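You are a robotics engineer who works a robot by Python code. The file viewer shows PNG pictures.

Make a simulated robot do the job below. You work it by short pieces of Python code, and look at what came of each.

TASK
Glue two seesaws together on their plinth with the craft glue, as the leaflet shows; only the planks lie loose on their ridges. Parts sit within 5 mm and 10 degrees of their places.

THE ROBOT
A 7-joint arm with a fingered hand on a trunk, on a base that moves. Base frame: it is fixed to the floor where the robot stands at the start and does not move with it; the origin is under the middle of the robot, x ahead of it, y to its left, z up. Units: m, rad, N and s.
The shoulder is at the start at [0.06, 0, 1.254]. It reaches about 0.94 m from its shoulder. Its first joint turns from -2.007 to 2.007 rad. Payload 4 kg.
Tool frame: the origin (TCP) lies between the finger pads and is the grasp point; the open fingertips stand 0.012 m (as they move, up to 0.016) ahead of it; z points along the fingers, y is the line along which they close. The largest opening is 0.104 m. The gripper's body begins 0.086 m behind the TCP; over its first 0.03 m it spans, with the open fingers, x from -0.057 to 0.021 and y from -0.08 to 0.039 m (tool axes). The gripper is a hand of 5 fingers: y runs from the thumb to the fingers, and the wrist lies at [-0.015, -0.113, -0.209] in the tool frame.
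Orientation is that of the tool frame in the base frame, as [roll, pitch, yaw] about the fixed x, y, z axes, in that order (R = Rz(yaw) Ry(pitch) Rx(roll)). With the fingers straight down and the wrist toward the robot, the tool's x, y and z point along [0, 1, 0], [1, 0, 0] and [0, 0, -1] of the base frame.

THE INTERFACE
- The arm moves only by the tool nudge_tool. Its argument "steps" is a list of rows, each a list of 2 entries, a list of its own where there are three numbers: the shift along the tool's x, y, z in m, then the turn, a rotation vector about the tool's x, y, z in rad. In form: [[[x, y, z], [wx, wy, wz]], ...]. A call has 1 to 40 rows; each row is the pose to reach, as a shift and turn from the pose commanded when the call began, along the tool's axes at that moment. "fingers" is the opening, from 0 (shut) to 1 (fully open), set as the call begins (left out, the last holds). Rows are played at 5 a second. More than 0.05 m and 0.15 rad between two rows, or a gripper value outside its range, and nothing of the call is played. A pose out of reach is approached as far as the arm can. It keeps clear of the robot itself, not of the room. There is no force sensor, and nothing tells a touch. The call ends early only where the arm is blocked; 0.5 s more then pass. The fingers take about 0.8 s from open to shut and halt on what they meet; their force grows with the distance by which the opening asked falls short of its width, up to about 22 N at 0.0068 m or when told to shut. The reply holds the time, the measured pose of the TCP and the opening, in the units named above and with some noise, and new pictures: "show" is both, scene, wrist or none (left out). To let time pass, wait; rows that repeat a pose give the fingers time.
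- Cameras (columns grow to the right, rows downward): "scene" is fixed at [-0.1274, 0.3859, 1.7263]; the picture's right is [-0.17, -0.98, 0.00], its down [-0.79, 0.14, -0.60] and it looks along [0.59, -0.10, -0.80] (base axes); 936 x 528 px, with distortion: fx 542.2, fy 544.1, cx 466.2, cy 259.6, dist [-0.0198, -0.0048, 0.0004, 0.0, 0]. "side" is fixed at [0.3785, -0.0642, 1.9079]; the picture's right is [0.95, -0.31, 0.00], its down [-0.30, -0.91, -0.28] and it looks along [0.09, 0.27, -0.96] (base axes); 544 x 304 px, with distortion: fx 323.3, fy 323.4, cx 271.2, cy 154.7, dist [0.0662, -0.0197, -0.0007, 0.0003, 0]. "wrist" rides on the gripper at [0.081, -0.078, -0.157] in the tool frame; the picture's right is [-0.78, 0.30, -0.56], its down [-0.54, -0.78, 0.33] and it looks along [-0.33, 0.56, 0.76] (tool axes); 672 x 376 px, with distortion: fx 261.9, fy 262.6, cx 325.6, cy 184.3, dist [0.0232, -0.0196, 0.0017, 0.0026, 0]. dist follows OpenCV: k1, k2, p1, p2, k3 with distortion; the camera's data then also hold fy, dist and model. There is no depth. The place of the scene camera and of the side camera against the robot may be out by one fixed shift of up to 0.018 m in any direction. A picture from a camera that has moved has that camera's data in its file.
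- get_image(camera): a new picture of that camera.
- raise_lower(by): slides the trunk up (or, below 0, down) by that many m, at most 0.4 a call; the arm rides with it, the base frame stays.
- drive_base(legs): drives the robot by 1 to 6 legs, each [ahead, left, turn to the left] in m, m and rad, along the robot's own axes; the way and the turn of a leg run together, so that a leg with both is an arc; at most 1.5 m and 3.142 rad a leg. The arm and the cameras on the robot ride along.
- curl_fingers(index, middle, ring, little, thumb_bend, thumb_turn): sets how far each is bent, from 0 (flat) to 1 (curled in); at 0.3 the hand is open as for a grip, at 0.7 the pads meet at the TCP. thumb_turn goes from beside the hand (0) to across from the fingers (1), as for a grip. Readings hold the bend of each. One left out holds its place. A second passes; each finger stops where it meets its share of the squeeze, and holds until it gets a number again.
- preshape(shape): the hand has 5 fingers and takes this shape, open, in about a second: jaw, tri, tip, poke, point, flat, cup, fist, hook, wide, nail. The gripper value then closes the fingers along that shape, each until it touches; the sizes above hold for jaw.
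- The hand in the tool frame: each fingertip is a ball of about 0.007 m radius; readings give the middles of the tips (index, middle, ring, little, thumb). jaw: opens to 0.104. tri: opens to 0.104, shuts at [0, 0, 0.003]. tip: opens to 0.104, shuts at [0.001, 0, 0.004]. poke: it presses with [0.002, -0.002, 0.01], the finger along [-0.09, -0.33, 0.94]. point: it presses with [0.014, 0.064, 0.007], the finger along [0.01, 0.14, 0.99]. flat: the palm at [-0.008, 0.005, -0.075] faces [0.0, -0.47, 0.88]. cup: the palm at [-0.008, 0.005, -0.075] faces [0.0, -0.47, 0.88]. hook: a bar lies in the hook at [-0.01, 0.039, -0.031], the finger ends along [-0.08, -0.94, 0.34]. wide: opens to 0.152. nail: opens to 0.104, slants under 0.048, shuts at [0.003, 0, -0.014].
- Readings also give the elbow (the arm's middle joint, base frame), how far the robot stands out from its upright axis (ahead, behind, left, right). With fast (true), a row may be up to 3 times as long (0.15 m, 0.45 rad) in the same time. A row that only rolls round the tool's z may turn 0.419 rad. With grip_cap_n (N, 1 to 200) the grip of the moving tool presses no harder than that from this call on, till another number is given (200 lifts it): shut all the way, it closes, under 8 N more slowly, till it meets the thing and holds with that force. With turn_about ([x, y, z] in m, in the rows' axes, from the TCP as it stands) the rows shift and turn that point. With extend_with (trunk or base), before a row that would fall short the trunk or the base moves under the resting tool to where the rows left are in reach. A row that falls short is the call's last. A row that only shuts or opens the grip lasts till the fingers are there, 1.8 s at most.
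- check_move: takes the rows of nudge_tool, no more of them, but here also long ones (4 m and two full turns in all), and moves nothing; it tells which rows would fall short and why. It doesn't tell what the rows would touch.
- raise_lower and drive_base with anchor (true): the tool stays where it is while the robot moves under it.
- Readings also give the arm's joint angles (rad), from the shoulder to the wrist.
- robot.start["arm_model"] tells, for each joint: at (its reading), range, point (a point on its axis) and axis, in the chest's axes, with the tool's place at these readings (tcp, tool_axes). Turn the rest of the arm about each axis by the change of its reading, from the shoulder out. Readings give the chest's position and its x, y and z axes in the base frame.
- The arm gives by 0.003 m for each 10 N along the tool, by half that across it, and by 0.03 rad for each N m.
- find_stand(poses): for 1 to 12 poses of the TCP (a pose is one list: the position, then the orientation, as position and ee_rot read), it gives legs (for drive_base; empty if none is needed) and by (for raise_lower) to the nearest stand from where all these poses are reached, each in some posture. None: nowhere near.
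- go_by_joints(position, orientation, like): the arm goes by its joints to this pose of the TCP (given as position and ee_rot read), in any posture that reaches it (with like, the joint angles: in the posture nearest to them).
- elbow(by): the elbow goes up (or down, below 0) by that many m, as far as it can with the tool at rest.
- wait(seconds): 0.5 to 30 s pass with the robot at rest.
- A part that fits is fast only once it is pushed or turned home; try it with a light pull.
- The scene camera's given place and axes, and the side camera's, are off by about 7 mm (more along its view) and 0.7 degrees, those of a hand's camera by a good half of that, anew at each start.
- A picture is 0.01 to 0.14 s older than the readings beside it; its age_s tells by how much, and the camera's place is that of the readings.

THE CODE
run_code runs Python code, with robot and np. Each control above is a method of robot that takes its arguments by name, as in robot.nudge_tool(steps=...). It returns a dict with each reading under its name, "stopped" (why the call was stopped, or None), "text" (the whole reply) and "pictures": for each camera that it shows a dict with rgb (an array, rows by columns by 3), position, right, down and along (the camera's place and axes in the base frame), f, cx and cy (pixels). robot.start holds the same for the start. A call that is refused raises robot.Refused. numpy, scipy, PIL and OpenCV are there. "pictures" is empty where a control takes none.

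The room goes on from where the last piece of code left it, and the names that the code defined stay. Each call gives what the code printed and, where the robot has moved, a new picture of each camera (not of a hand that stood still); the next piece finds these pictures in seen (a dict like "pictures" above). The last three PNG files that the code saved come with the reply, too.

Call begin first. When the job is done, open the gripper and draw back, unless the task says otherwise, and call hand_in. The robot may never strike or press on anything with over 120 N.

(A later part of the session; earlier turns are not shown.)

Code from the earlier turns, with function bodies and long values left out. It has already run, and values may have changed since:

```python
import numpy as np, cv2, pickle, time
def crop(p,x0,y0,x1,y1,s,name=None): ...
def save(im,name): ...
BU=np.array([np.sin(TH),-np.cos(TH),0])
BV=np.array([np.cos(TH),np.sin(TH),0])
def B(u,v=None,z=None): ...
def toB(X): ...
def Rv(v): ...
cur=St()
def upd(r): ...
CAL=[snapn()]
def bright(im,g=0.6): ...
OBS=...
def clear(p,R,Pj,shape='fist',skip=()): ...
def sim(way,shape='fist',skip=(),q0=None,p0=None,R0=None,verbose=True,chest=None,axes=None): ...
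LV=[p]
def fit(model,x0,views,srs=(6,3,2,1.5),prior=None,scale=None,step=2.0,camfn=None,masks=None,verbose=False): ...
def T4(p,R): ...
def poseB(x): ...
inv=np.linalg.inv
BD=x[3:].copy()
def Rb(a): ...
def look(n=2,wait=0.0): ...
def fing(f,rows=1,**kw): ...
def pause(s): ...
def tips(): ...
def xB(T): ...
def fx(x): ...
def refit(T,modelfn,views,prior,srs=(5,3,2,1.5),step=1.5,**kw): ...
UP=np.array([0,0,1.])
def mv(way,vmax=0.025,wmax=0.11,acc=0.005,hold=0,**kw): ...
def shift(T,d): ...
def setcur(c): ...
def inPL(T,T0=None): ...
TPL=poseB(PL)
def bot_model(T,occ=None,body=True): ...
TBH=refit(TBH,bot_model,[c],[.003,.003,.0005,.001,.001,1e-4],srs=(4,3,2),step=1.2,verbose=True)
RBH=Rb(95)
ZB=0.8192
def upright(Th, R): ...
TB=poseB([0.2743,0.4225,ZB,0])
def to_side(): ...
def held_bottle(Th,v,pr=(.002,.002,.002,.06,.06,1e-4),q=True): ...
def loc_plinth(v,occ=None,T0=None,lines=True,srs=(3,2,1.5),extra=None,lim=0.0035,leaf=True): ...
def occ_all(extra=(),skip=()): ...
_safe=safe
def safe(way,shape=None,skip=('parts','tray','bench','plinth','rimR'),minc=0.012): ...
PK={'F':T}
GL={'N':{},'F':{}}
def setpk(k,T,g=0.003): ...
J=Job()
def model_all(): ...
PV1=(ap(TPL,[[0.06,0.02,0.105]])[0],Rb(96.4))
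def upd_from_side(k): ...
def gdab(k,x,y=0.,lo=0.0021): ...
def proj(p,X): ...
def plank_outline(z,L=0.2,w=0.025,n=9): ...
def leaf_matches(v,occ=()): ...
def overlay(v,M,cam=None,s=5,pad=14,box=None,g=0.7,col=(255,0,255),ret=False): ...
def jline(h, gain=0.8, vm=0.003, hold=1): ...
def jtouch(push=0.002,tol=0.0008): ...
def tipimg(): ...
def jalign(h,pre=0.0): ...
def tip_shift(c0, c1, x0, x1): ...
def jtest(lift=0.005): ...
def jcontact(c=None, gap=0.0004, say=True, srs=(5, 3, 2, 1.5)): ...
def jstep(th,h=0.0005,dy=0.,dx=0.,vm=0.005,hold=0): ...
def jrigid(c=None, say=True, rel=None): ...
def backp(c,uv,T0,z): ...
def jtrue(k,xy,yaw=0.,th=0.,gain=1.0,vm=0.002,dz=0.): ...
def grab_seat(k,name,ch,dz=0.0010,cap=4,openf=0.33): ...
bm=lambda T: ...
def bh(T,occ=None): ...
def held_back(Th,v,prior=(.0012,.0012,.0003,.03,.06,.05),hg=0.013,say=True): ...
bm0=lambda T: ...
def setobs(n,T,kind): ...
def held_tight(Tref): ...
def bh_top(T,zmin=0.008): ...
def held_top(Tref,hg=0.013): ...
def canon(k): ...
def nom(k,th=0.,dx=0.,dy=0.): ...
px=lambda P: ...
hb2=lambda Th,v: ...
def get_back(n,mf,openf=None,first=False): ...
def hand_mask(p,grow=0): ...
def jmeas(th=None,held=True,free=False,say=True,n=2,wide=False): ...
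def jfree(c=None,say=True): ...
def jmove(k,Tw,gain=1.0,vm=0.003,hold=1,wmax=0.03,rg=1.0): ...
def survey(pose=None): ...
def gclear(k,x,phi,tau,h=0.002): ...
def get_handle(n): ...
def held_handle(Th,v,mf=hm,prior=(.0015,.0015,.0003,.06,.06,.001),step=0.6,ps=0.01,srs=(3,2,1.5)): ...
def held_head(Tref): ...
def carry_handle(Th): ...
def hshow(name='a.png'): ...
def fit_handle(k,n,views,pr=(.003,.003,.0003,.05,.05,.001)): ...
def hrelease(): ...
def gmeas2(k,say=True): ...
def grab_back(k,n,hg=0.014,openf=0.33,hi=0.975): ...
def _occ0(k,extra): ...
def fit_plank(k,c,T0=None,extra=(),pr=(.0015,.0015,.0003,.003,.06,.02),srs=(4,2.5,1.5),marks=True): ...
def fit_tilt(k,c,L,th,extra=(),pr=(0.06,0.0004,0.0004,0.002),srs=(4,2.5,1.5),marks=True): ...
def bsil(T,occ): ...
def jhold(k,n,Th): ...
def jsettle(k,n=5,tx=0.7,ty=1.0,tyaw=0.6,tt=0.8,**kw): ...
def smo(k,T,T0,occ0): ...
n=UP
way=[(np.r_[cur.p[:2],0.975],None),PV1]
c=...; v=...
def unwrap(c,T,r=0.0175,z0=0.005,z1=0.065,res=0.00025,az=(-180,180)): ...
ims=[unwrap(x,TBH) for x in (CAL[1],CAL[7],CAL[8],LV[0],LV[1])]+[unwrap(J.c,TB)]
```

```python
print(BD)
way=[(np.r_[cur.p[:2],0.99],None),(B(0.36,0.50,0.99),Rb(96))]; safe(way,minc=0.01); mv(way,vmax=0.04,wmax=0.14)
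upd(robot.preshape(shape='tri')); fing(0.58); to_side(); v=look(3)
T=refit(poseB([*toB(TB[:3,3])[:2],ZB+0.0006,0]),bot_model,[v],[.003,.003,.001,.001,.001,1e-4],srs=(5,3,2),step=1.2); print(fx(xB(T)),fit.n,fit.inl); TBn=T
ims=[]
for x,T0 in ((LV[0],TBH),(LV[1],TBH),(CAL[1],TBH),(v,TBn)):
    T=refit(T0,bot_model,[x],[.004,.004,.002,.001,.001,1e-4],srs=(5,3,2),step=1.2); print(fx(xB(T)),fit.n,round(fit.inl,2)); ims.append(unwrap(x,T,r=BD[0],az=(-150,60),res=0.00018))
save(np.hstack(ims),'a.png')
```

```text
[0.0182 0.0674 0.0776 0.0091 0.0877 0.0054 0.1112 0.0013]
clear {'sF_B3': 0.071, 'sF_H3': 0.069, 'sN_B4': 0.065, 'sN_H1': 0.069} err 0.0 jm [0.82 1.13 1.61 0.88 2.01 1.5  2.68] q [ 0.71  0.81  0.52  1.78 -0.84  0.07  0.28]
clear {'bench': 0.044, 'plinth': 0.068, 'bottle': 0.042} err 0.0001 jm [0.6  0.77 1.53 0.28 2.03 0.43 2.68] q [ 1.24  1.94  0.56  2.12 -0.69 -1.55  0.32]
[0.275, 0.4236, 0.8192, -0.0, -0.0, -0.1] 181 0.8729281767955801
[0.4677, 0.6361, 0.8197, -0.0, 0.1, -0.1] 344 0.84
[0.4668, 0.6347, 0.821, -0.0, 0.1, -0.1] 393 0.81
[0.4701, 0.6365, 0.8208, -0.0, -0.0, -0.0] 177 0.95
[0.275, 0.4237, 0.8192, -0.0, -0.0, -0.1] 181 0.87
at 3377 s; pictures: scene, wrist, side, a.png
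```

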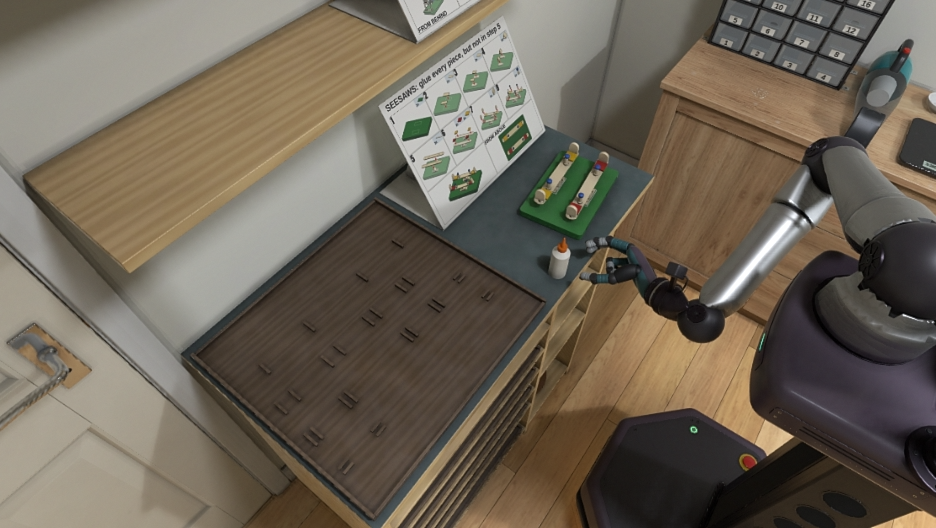

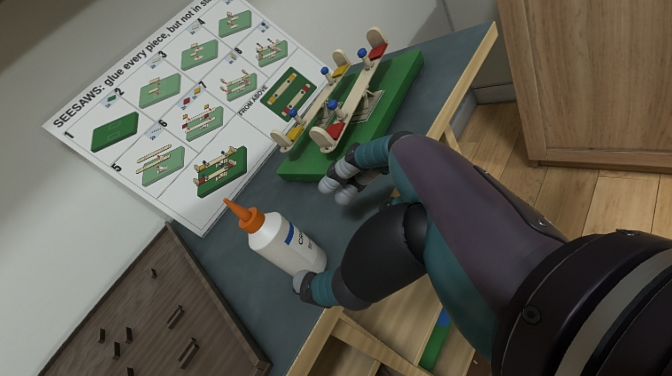

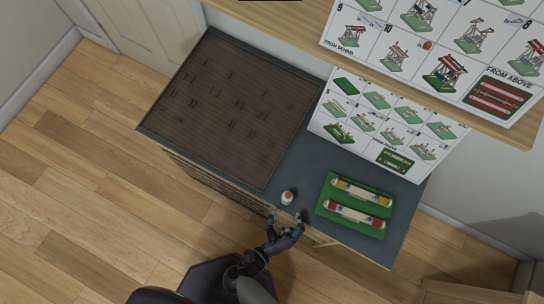

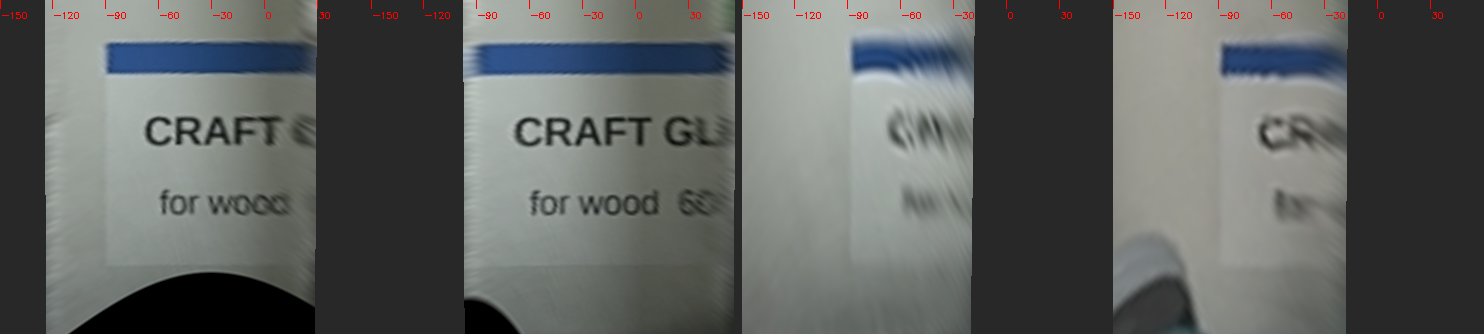

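```python
import inspect
print(cur.p, toB(cur.p), cur.w, cur.r['shape'])
print(fx(xB(TB)), fx(xB(TBn)), fx(xB(TBH)))
from PIL import Image
for c in ['scene','side','wrist']:
    r=robot.get_image(camera=c)
    im=r['pictures'][c]['rgb']
    Image.fromarray(im).resize((im.shape[1]*2,im.shape[0]*2),Image.LANCZOS).save(f'/tmp/v_{c}.png')
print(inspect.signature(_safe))
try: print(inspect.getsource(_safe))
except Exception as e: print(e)
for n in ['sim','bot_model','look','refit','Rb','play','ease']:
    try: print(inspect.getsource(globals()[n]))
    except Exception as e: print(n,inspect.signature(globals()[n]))
```

```text
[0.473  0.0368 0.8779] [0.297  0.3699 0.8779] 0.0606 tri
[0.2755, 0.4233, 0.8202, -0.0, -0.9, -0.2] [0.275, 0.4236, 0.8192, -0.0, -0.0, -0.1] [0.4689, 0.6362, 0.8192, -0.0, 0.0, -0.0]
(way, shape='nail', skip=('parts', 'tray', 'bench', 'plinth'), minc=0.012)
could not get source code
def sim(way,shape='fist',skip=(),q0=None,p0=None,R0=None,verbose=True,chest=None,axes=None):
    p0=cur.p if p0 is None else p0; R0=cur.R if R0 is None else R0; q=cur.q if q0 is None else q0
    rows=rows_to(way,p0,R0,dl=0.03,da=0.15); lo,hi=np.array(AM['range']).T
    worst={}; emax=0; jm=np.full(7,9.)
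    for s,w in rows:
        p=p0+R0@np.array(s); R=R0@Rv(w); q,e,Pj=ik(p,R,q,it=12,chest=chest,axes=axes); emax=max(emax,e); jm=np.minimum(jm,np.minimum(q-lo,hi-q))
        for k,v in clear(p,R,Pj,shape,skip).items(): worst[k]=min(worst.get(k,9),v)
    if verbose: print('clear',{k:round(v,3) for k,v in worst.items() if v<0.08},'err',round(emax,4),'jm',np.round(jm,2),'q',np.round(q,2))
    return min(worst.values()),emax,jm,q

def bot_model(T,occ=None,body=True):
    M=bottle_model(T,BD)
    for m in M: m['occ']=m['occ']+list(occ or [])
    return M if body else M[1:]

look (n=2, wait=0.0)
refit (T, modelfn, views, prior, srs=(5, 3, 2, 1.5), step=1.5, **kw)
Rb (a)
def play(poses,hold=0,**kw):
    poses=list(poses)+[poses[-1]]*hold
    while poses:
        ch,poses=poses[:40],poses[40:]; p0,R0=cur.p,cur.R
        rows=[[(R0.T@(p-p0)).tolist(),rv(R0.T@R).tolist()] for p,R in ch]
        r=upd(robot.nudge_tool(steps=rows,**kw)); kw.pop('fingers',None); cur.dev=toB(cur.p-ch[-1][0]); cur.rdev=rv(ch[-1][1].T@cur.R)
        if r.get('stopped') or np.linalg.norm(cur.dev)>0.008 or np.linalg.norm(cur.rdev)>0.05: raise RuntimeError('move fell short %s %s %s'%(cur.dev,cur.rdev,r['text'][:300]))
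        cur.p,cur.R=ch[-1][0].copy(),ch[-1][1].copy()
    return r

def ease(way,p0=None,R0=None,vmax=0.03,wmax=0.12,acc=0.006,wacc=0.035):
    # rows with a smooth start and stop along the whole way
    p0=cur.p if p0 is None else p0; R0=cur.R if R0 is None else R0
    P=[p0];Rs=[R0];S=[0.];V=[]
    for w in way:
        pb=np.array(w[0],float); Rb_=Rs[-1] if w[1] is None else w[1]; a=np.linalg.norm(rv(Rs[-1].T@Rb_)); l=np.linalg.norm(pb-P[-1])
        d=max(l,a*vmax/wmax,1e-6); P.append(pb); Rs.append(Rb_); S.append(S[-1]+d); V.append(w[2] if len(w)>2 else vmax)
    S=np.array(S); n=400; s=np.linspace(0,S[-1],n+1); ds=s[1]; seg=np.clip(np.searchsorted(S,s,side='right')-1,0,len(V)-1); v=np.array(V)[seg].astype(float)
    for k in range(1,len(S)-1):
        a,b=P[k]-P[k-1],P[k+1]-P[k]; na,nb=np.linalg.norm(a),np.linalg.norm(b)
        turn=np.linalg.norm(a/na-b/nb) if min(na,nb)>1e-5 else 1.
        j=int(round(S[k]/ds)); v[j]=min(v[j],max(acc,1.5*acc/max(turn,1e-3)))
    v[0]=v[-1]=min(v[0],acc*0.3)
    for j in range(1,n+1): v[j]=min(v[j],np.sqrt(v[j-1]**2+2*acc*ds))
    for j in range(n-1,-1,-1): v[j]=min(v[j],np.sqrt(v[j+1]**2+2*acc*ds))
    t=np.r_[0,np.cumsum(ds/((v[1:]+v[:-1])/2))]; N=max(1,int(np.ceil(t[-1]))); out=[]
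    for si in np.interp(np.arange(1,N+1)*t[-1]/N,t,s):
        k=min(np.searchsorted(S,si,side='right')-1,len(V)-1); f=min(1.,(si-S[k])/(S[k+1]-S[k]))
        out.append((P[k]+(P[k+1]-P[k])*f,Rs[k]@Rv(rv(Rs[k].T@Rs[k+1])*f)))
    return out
at 3377 s; pictures: v_scene.png, v_side.png, v_wrist.png
```

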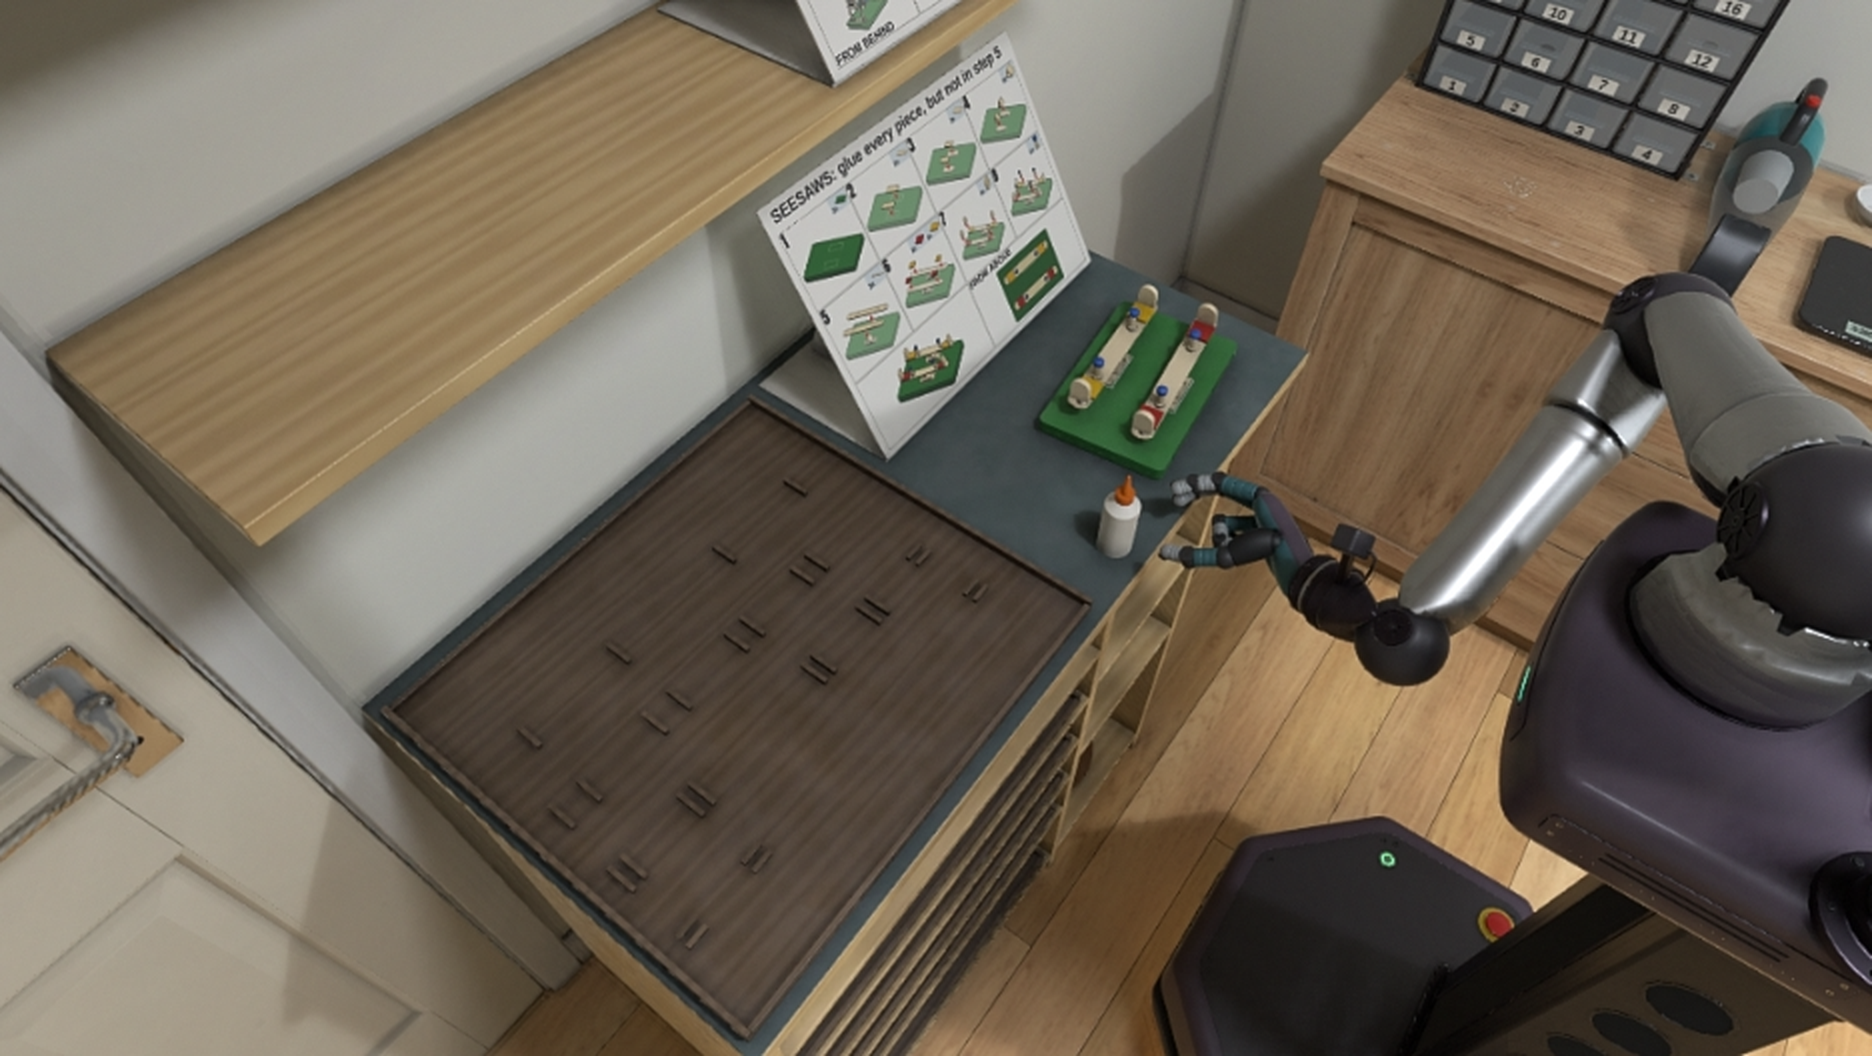

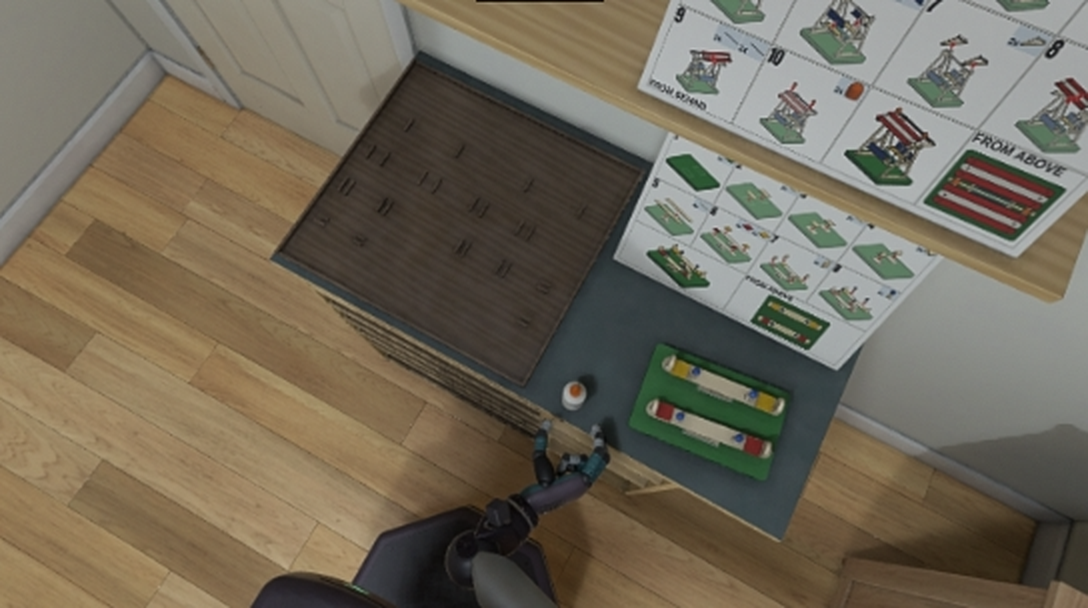

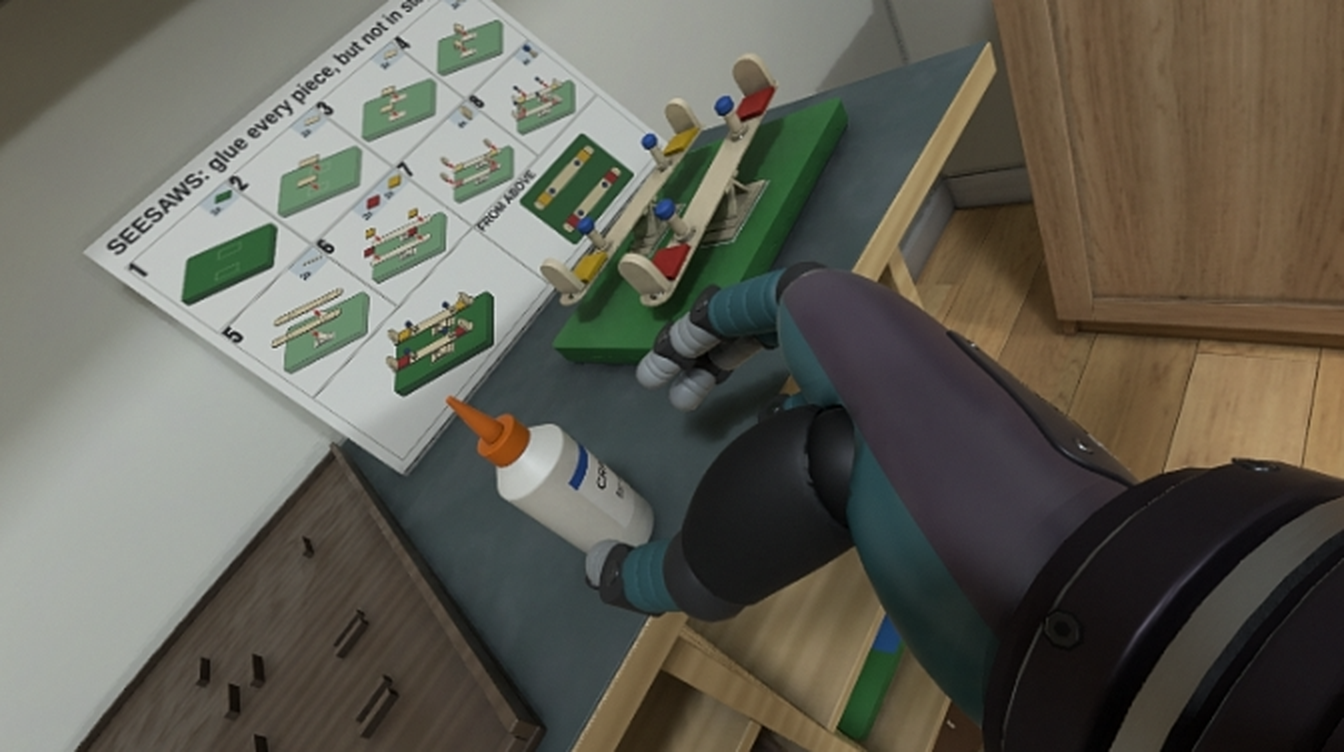

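```python
pk=TBn[:3,3]+UP*0.062; ph=TBH[:3,3]+UP*0.062
hov=pk+UP*0.10
way=[(cur.p+UP*0.09,None),(B(0.38,0.43,0.99),Rb(96)@Rv([0,0.3,0])),(hov+UP*0.02,RBH),(hov,RBH)]
print('to hover'); sim(way,'nail',skip=('parts',))
way2=way+[(pk,RBH),(pk+UP*0.12,RBH),(B(0.30,0.60,1.0),RBH),(B(0.469,0.63,1.0),RBH),(ph+UP*0.10,RBH),(ph,RBH)]
print('all'); sim(way2,'nail',skip=('parts','bottle'))
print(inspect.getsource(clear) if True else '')
```

```text
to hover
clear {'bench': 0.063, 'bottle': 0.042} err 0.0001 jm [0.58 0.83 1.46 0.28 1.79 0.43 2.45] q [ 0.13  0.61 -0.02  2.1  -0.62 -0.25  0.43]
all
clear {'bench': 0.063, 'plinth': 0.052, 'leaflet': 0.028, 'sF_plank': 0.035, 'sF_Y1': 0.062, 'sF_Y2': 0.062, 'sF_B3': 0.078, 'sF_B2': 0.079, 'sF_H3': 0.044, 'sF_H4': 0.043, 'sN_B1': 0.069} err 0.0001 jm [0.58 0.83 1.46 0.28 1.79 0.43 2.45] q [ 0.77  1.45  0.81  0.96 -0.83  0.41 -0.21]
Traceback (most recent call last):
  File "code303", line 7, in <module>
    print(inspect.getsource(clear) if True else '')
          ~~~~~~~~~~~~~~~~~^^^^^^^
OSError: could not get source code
at 3377 s; pictures: none, as the robot has not moved
```

```python
safe(way,'nail',skip=('parts',),minc=0.008); mv(way,wmax=0.14,vmax=0.03)
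v=look(3)
Tb=refit(TBn,bot_model,[v],[.003,.003,.001,.001,.001,1e-4],srs=(5,3,2),step=1.2); print(fx(xB(Tb)),fit.n,fit.inl, cur.w)
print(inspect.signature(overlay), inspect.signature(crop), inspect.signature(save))
```

```text
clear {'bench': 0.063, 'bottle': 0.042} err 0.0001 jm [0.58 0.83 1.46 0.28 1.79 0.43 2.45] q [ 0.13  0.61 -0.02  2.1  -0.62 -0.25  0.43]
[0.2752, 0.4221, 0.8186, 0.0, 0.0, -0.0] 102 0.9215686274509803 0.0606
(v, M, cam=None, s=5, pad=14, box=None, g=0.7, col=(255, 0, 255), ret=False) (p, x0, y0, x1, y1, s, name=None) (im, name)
at 3384 s; pictures: scene, wrist, side
```

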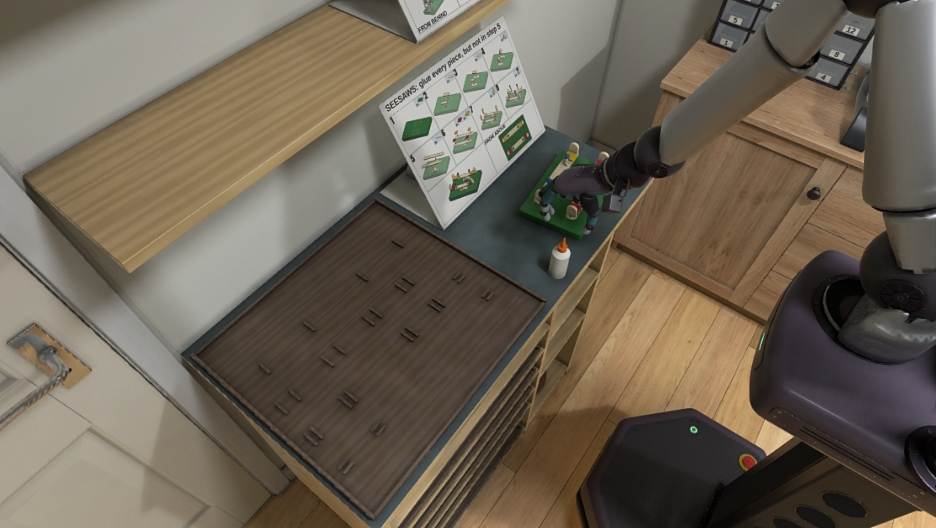

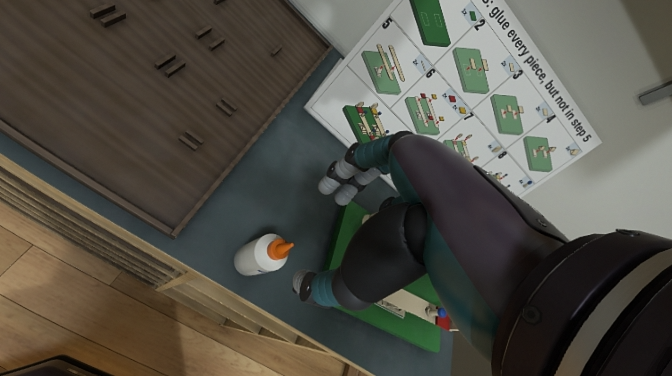

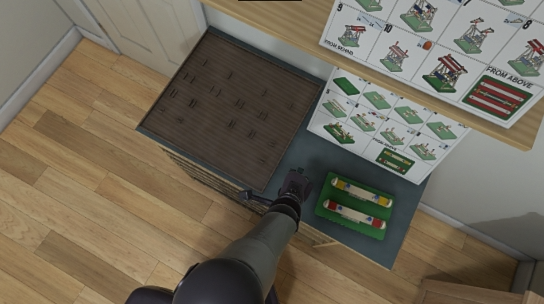

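```python
print(np.round(tips()*1000,1) if callable(tips) else tips)
Tb=poseB([*toB(Tb[:3,3])[:2],ZB,0]) @ T4(np.zeros(3),np.eye(3))
pk=Tb[:3,3]+UP*0.062
way=[(pk+UP*0.055,RBH,0.015)]
safe(way,'nail',skip=('parts','bottle'),minc=0.008); mv(way)
v=look(3); T1=refit(Tb,bot_model,[v],[.003,.003,.0005,.001,.001,1e-4],srs=(5,3,2),step=1.2); print(fx(xB(T1)),fit.n,fit.inl)
print('in tool',np.round((T1[:3,3]-cur.p)@cur.R*1000,1))
overlay(v,bot_model(T1))
```

```text
[[  8.8  37.5   4.2]
 [ -0.8 -37.6   2.7]
 [  8.8  37.5   4.2]
 ...
 [ -0.8 -37.6   2.7]
 [  8.8  37.5   4.2]
 [ -0.8 -37.6   2.7]]
clear {} err 0.0 jm [1.8  0.97 2.52 0.55 2.37 1.64 2.71] q [ 0.11  0.76 -0.04  2.08 -0.45 -0.37  0.26]
[0.2748, 0.4214, 0.8187, -0.0, 0.0, -0.0] 122 0.9180327868852459
in tool [  0.4  -0.3 116.7]
at 3385 s; pictures: scene, wrist, side
```

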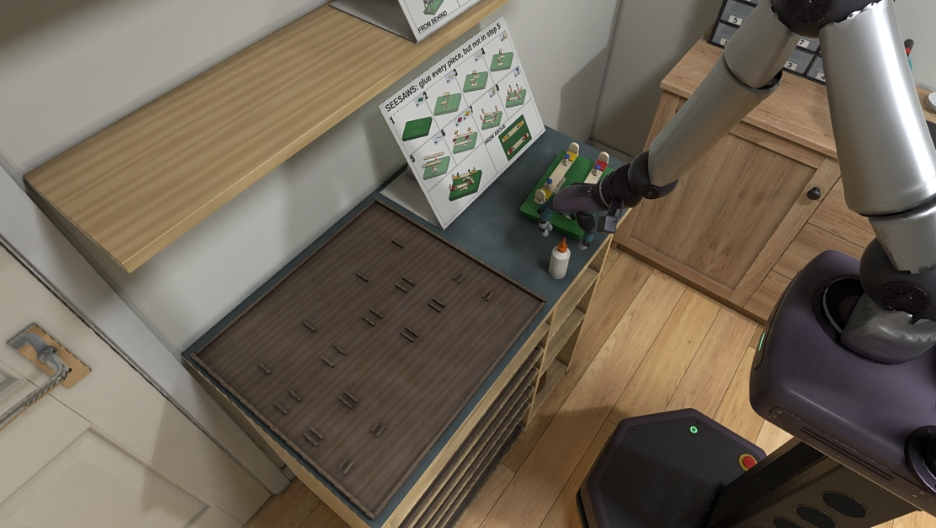

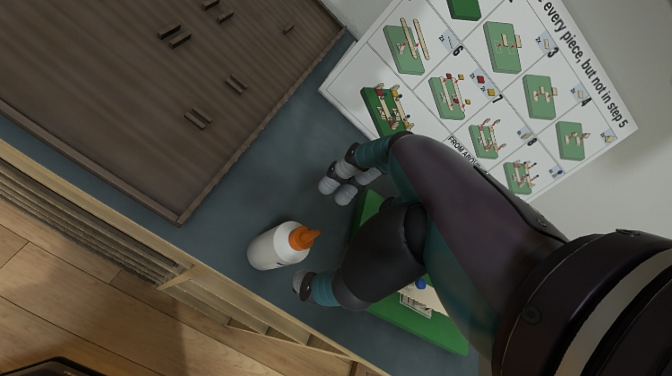

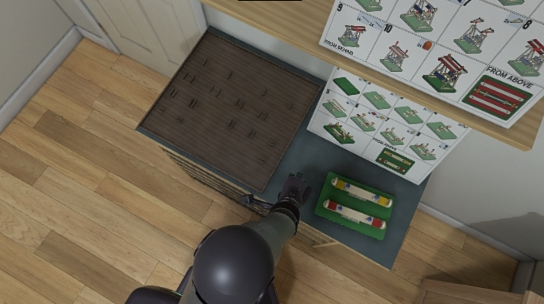

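```python
print({k:cur.r[k] for k in cur.r if 'tip' in k or 'finger' in k})
Tb=poseB([*toB(T1[:3,3])[:2],ZB,0]); pk=Tb[:3,3]+UP*0.062
mv([(pk+UP*0.02,RBH,0.012),(pk,RBH,0.008)])
v=look(2); T1=refit(Tb,bot_model,[v],[.003,.003,.0005,.001,.001,1e-4],srs=(4,3,2),step=1.2); print(fx(xB(T1)),fit.n,fit.inl)
e=(T1[:3,3]-cur.p)@cur.R; print('in tool',np.round(e*1000,1))
assert abs(e[0])<0.003 and abs(e[1])<0.003
fing(0,grip_cap_n=4); Tg=T4(cur.p,cur.R); print('w',cur.w); assert 0.025<cur.w<0.040
v=look(2); Th0=held_bottle(inv(Tg)@Tb,v); print('held',np.round(Th0[:3,3]*1000,1),np.round(Th0[:3,2],3),fit.n,fit.inl)
mv([(cur.p+UP*0.015,None,0.006)]); v=look(2); ThH=held_bottle(Th0,v); print('held',np.round(ThH[:3,3]*1000,1),np.round(ThH[:3,2],3),fit.n,fit.inl,cur.w)
```

```text
{'fingertips': [[0.0088, 0.0375, 0.0042], [-0.0091, 0.0374, 0.0045], [-0.0248, -0.0072, -0.0548], [-0.0354, -0.0079, -0.0623], [-0.0008, -0.0376, 0.0027]]}
[0.2746, 0.4208, 0.8185, 0.0, 0.0, -0.0] 133 0.9624060150375939
in tool [-0.1 -1.  62.5]
w 0.028
held [-0.6 -0.9 62.7] [-0.003 -0.005 -1.   ] 81 0.9629629629629629
held [ 1.1 -0.7 63. ] [-0.023 -0.011 -1.   ] 81 0.9876543209876543 0.028
at 3390 s; pictures: scene, wrist, side
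```

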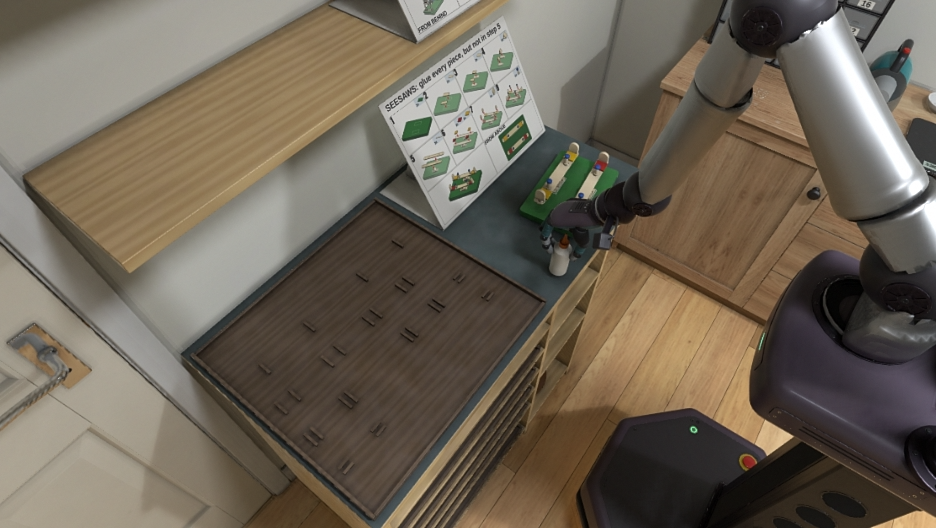

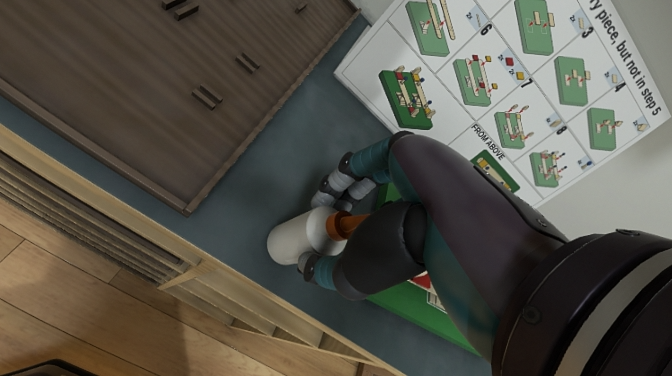

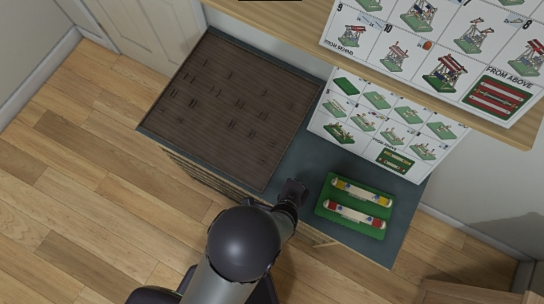

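```python
Rp=upright(ThH,RBH); ph=TBH[:3,3]-Rp@ThH[:3,3]
way=[(np.r_[cur.p[:2],1.0],None),(B(0.31,0.62,1.0),RBH),(B(0.44,0.632,1.0),Rp),(ph+UP*0.105,Rp),(ph+UP*0.03,Rp,0.012)]
safe(way,'nail',skip=('parts','bottle'),minc=0.01); mv(way,vmax=0.022)
v=look(3); ThH=held_bottle(ThH,v); print('held',np.round(ThH[:3,3]*1000,1),np.round(ThH[:3,2],3),fit.n,fit.inl,cur.w)
print(fx(xB(T4(cur.p,cur.R)@ThH)))
```

```text
clear {'leaflet': 0.041, 'sF_plank': 0.063, 'sF_H3': 0.059, 'sF_H4': 0.057} err 0.0001 jm [1.2  0.87 1.82 0.54 2.18 1.5  2.65] q [ 0.73  1.35  0.7   1.   -0.69  0.41 -0.24]
held [-1.2 -1.2 63.4] [ 0.01 -0.   -1.  ] 77 0.987012987012987 0.0266
[0.4716, 0.6358, 0.849, -0.0, -0.3, -1.9]
at 3398 s; pictures: scene, wrist, side
```

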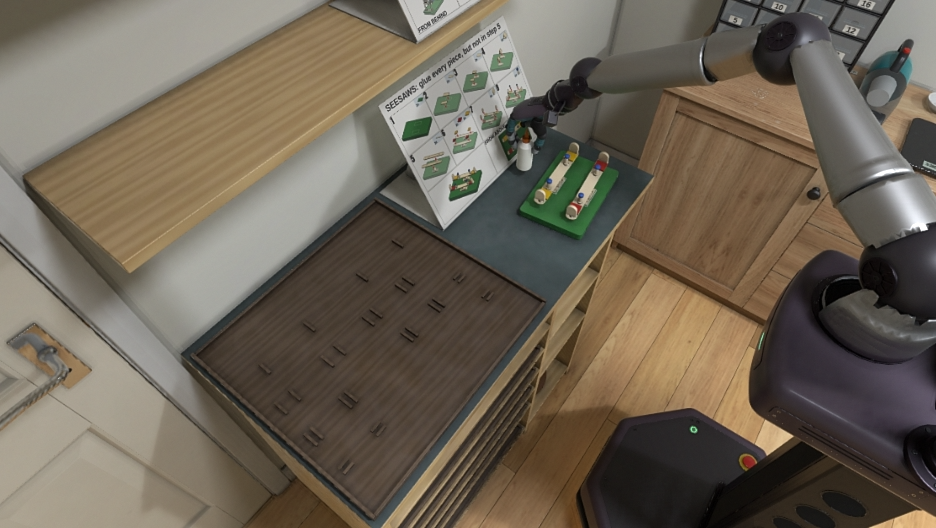

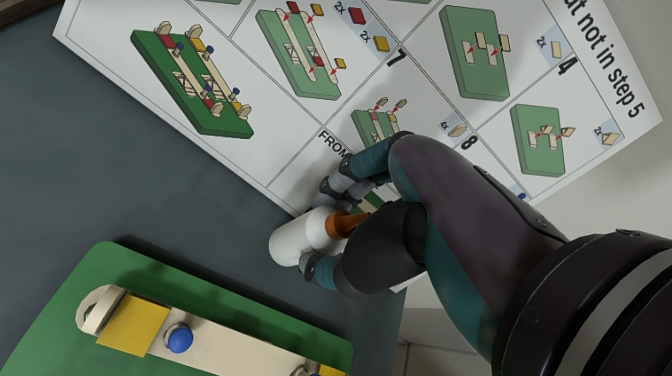

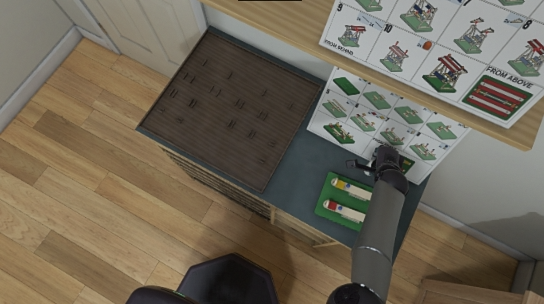

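```python
Rp=upright(ThH,RBH); ph=TBH[:3,3]-Rp@ThH[:3,3]
way=[(ph+UP*0.008,Rp,0.008)]
safe(way,'nail',skip=('parts','bottle'),minc=0.01); mv(way)
v=look(2); ThH=held_bottle(ThH,v); print('held',np.round(ThH[:3,3]*1000,1),np.round(ThH[:3,2],3),fit.n,fit.inl,cur.w)
Rp=upright(ThH,RBH); ph=TBH[:3,3]-Rp@ThH[:3,3]
mv([(ph+UP*0.003,Rp,0.004),(ph-UP*0.001,Rp,0.003)],hold=1)
v=look(2); Th2=held_bottle(ThH,v); print('held',np.round(Th2[:3,3]*1000,1),np.round(Th2[:3,2],3),fit.n,fit.inl,cur.w, 'dev',cur.dev)
print(fx(xB(v['T']@Th2)))
```

```text
clear {'bench': 0.076, 'plinth': 0.061, 'leaflet': 0.032, 'sF_plank': 0.043, 'sF_Y1': 0.067, 'sF_Y2': 0.068, 'sF_H3': 0.047, 'sF_H4': 0.046} err 0.0002 jm [1.21 1.3  1.84 0.93 2.2  1.61 2.71] q [ 0.75  1.41  0.73  0.97 -0.65  0.4  -0.3 ]
held [-1.5 -1.1 63.7] [ 0.012  0.001 -1.   ] 79 0.9873417721518988 0.0266
held [-1.6 -1.  63.7] [ 0.013 -0.    -1.   ] 79 0.9873417721518988 0.0266 dev [ 0.001   0.0017 -0.0003]
[0.4697, 0.6361, 0.8185, 0.0, 0.0, -0.1]
at 3401 s; pictures: scene, wrist, side
```

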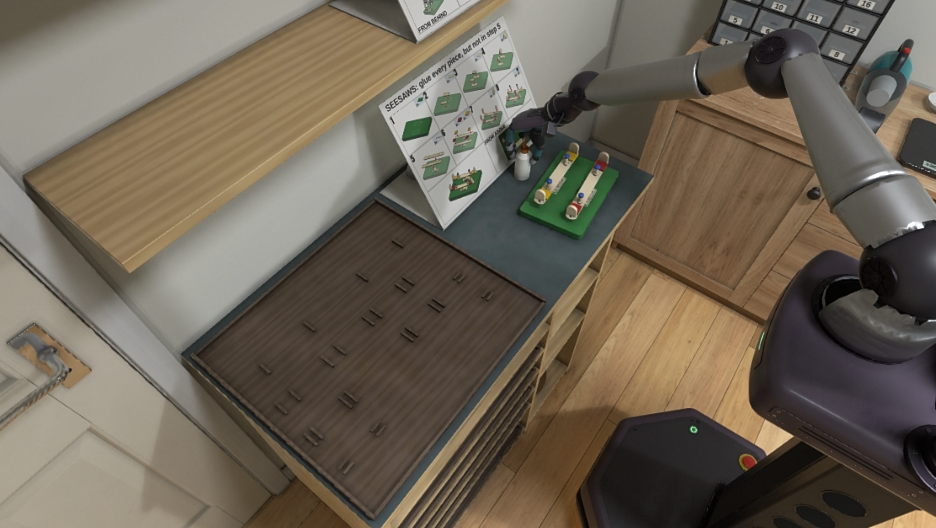

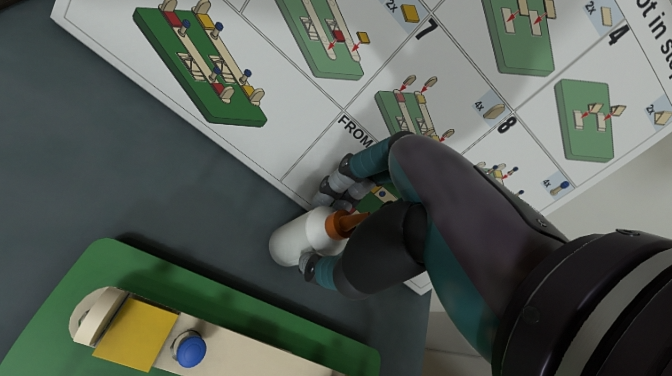

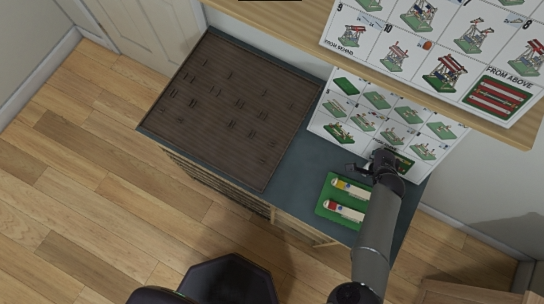

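```python
z0=Th2[2,3]
for i in range(4):
    mv([(cur.p-UP*0.001,None,0.002)],hold=1); v=look(2); Th2=held_bottle(Th2,v)
    print(i,'held',np.round(Th2[:3,3]*1000,1),np.round(Th2[:3,2],3),fit.n,round(fit.inl,2),fx(xB(v['T']@Th2))[:3])
    if Th2[2,3]<z0-0.0005: break
```

```text
0 held [-1.5 -1.  63.7] [ 0.012 -0.    -1.   ] 79 0.99 [0.4701, 0.636, 0.8181]
1 held [-1.1 -1.  63.4] [ 0.005  0.    -1.   ] 79 0.99 [0.4699, 0.636, 0.8181]
2 held [-1.5 -1.  63.5] [ 0.009  0.001 -1.   ] 80 0.99 [0.4701, 0.636, 0.8178]
3 held [-1.3 -1.1 63.2] [ 0.006  0.003 -1.   ] 81 0.99 [0.4701, 0.636, 0.8176]
at 3403 s; pictures: scene, wrist, side
```

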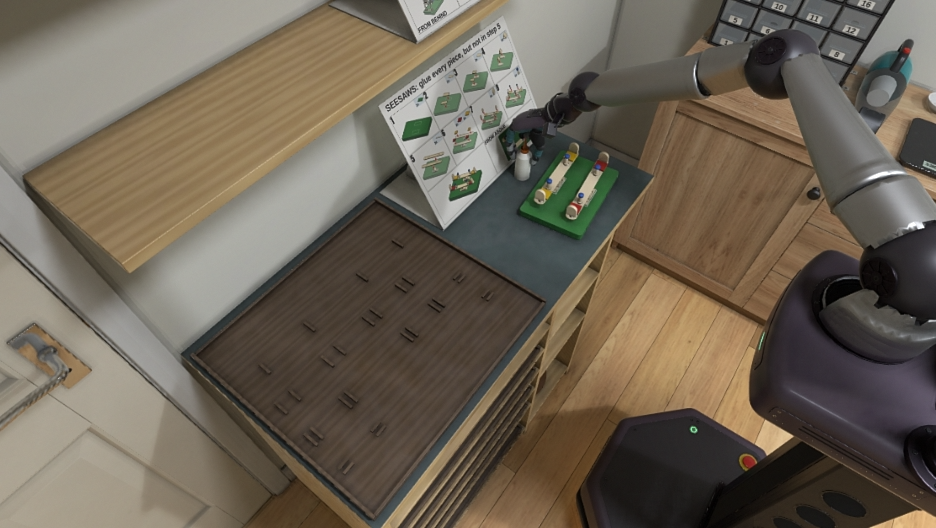

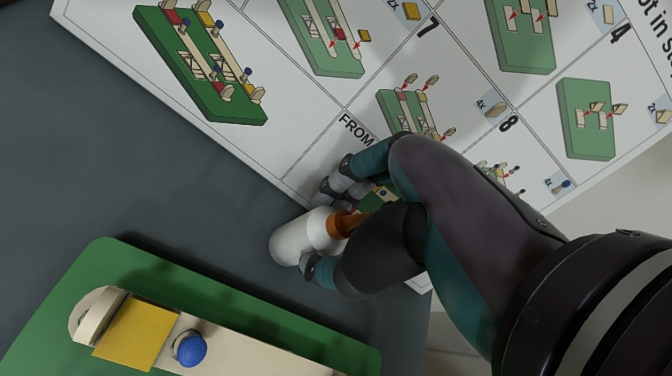

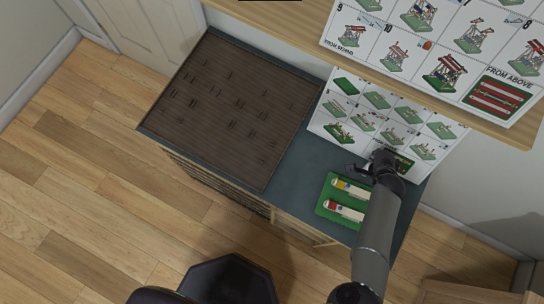

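```python
mv([(cur.p+UP*0.0035,None,0.002)],hold=1)
fing(0.45); fing(0.56)
way=[(cur.p+UP*0.02,None,0.008),(cur.p+UP*0.105,None,0.018)]
safe(way,'nail',skip=('parts','bottle'),minc=0.01); mv(way)
v=look(3); Tb=refit(TBH,bot_model,[v],[.003,.003,.001,.03,.03,1e-4],srs=(5,3,2),step=1.2); print(fx(xB(Tb)),fit.n,fit.inl)
OBS['bottle']=((*toB(Tb[:3,3])[:2],0.875),(0.018,0.018,0.057),None); TB=Tb
```

```text
clear {'bench': 0.076, 'plinth': 0.061, 'leaflet': 0.032, 'sF_plank': 0.043, 'sF_Y1': 0.067, 'sF_Y2': 0.067, 'sF_H3': 0.046, 'sF_H4': 0.047} err 0.0001 jm [1.18 1.3  1.8  0.94 2.22 1.5  2.7 ] q [ 0.78  1.22  0.76  1.04 -0.61  0.51 -0.26]
[0.4704, 0.6355, 0.8198, -0.0, -0.0, 0.1] 97 0.9896907216494846
at 3408 s; pictures: scene, wrist, side
```

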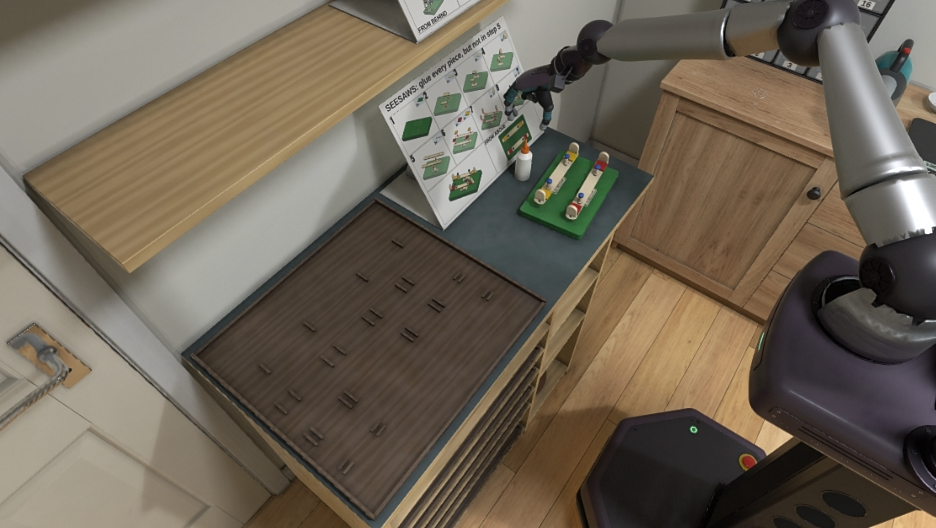

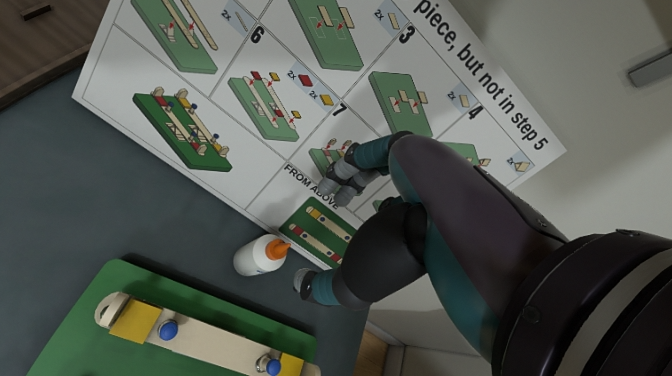

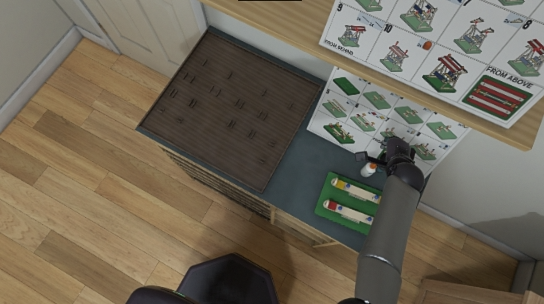

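```python
print(toB(PV1[0]),np.round(PV1[1],2))
way=[(cur.p+UP*0.01,None),(B(0.47,0.50,1.0),RBH)]
safe(way,'nail',minc=0.01); mv(way)
upd(robot.preshape(shape='tip')); fing(0.33)
c=survey()
```

```text
[0.5365 0.5368 0.9585] [[-0.76  0.65  0.  ]
 [ 0.65  0.76  0.  ]
 [ 0.    0.   -1.  ]]
clear {'bottle': 0.073} err 0.0001 jm [0.89 1.27 1.78 1.01 2.21 1.48 2.75] q [ 1.06  0.95  0.77  1.62 -0.65  0.27 -0.2 ]
clear {'bottle': 0.065, 'sF_plank': 0.079, 'sF_Y2': 0.075, 'sF_B3': 0.057, 'sF_H3': 0.054, 'sN_plank': 0.076, 'sN_R2': 0.072, 'sN_B4': 0.052, 'sN_H1': 0.055} err 0.0 jm [0.87 1.27 1.73 1.04 2.21 1.6  2.58] q [ 1.08  1.2   0.84  1.31 -0.65  0.41 -0.42]
fix [-0.1  0.7  0.2]
N [1.6, -35.9, 26.5, 0.6, -0.1, -2.7] 160 0.93
F [0.3, 38.5, 26.4, -1.2, -0.0, -0.8] 120 0.97
at 3415 s; pictures: scene, wrist, side
```

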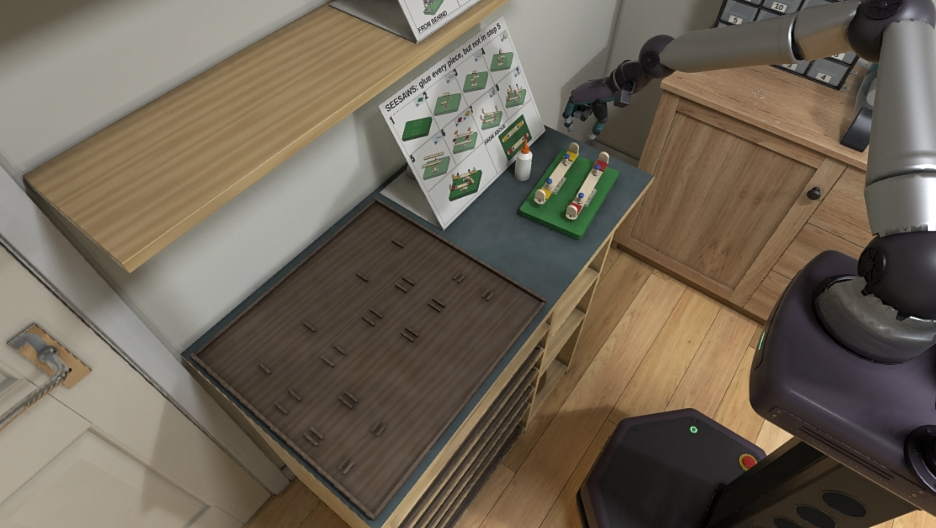

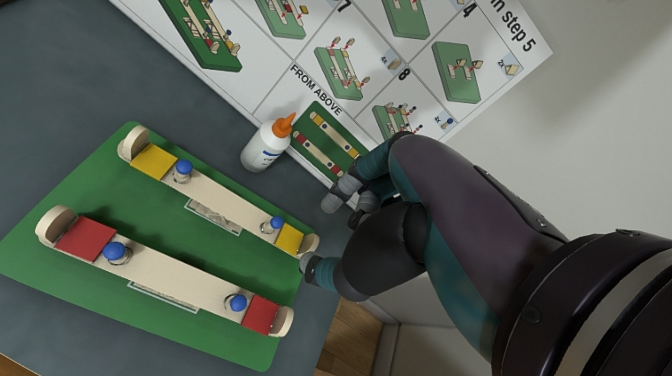

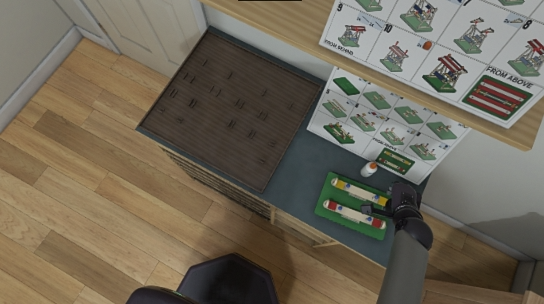

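```python
Th=grab_back('N','B4')
print(np.round(Th[:3,3]*1000,1))
```

```text
clear {'bottle': 0.073, 'sN_R2': 0.008, 'sN_H1': 0.033, 'sF_plank': 0.03, 'sF_Y2': 0.029, 'sF_B3': 0.019, 'sF_H3': 0.039} err 0.0002 jm [0.72 1.4  1.7  1.21 2.14 1.57 2.49] q [ 1.19  1.3   0.79  1.37 -0.72  0.28 -0.51]
   plank [2.1, -35.7, 26.2, 1.3, -0.0, -2.4] 167 0.96
   plank [2.7, -35.8, 26.2, 1.4, -0.0, -2.2] 185 0.95
   plank [2.0, -35.9, 26.2, 1.1, -0.0, -3.0] 194 0.91
   plank [1.7, -35.9, 26.1, 1.1, -0.0, -3.0] 194 0.92
at [ 0.4  0.1 -1. ]
[-0.1 -0.9 18.5]
at 3421 s; pictures: scene, wrist, side
```

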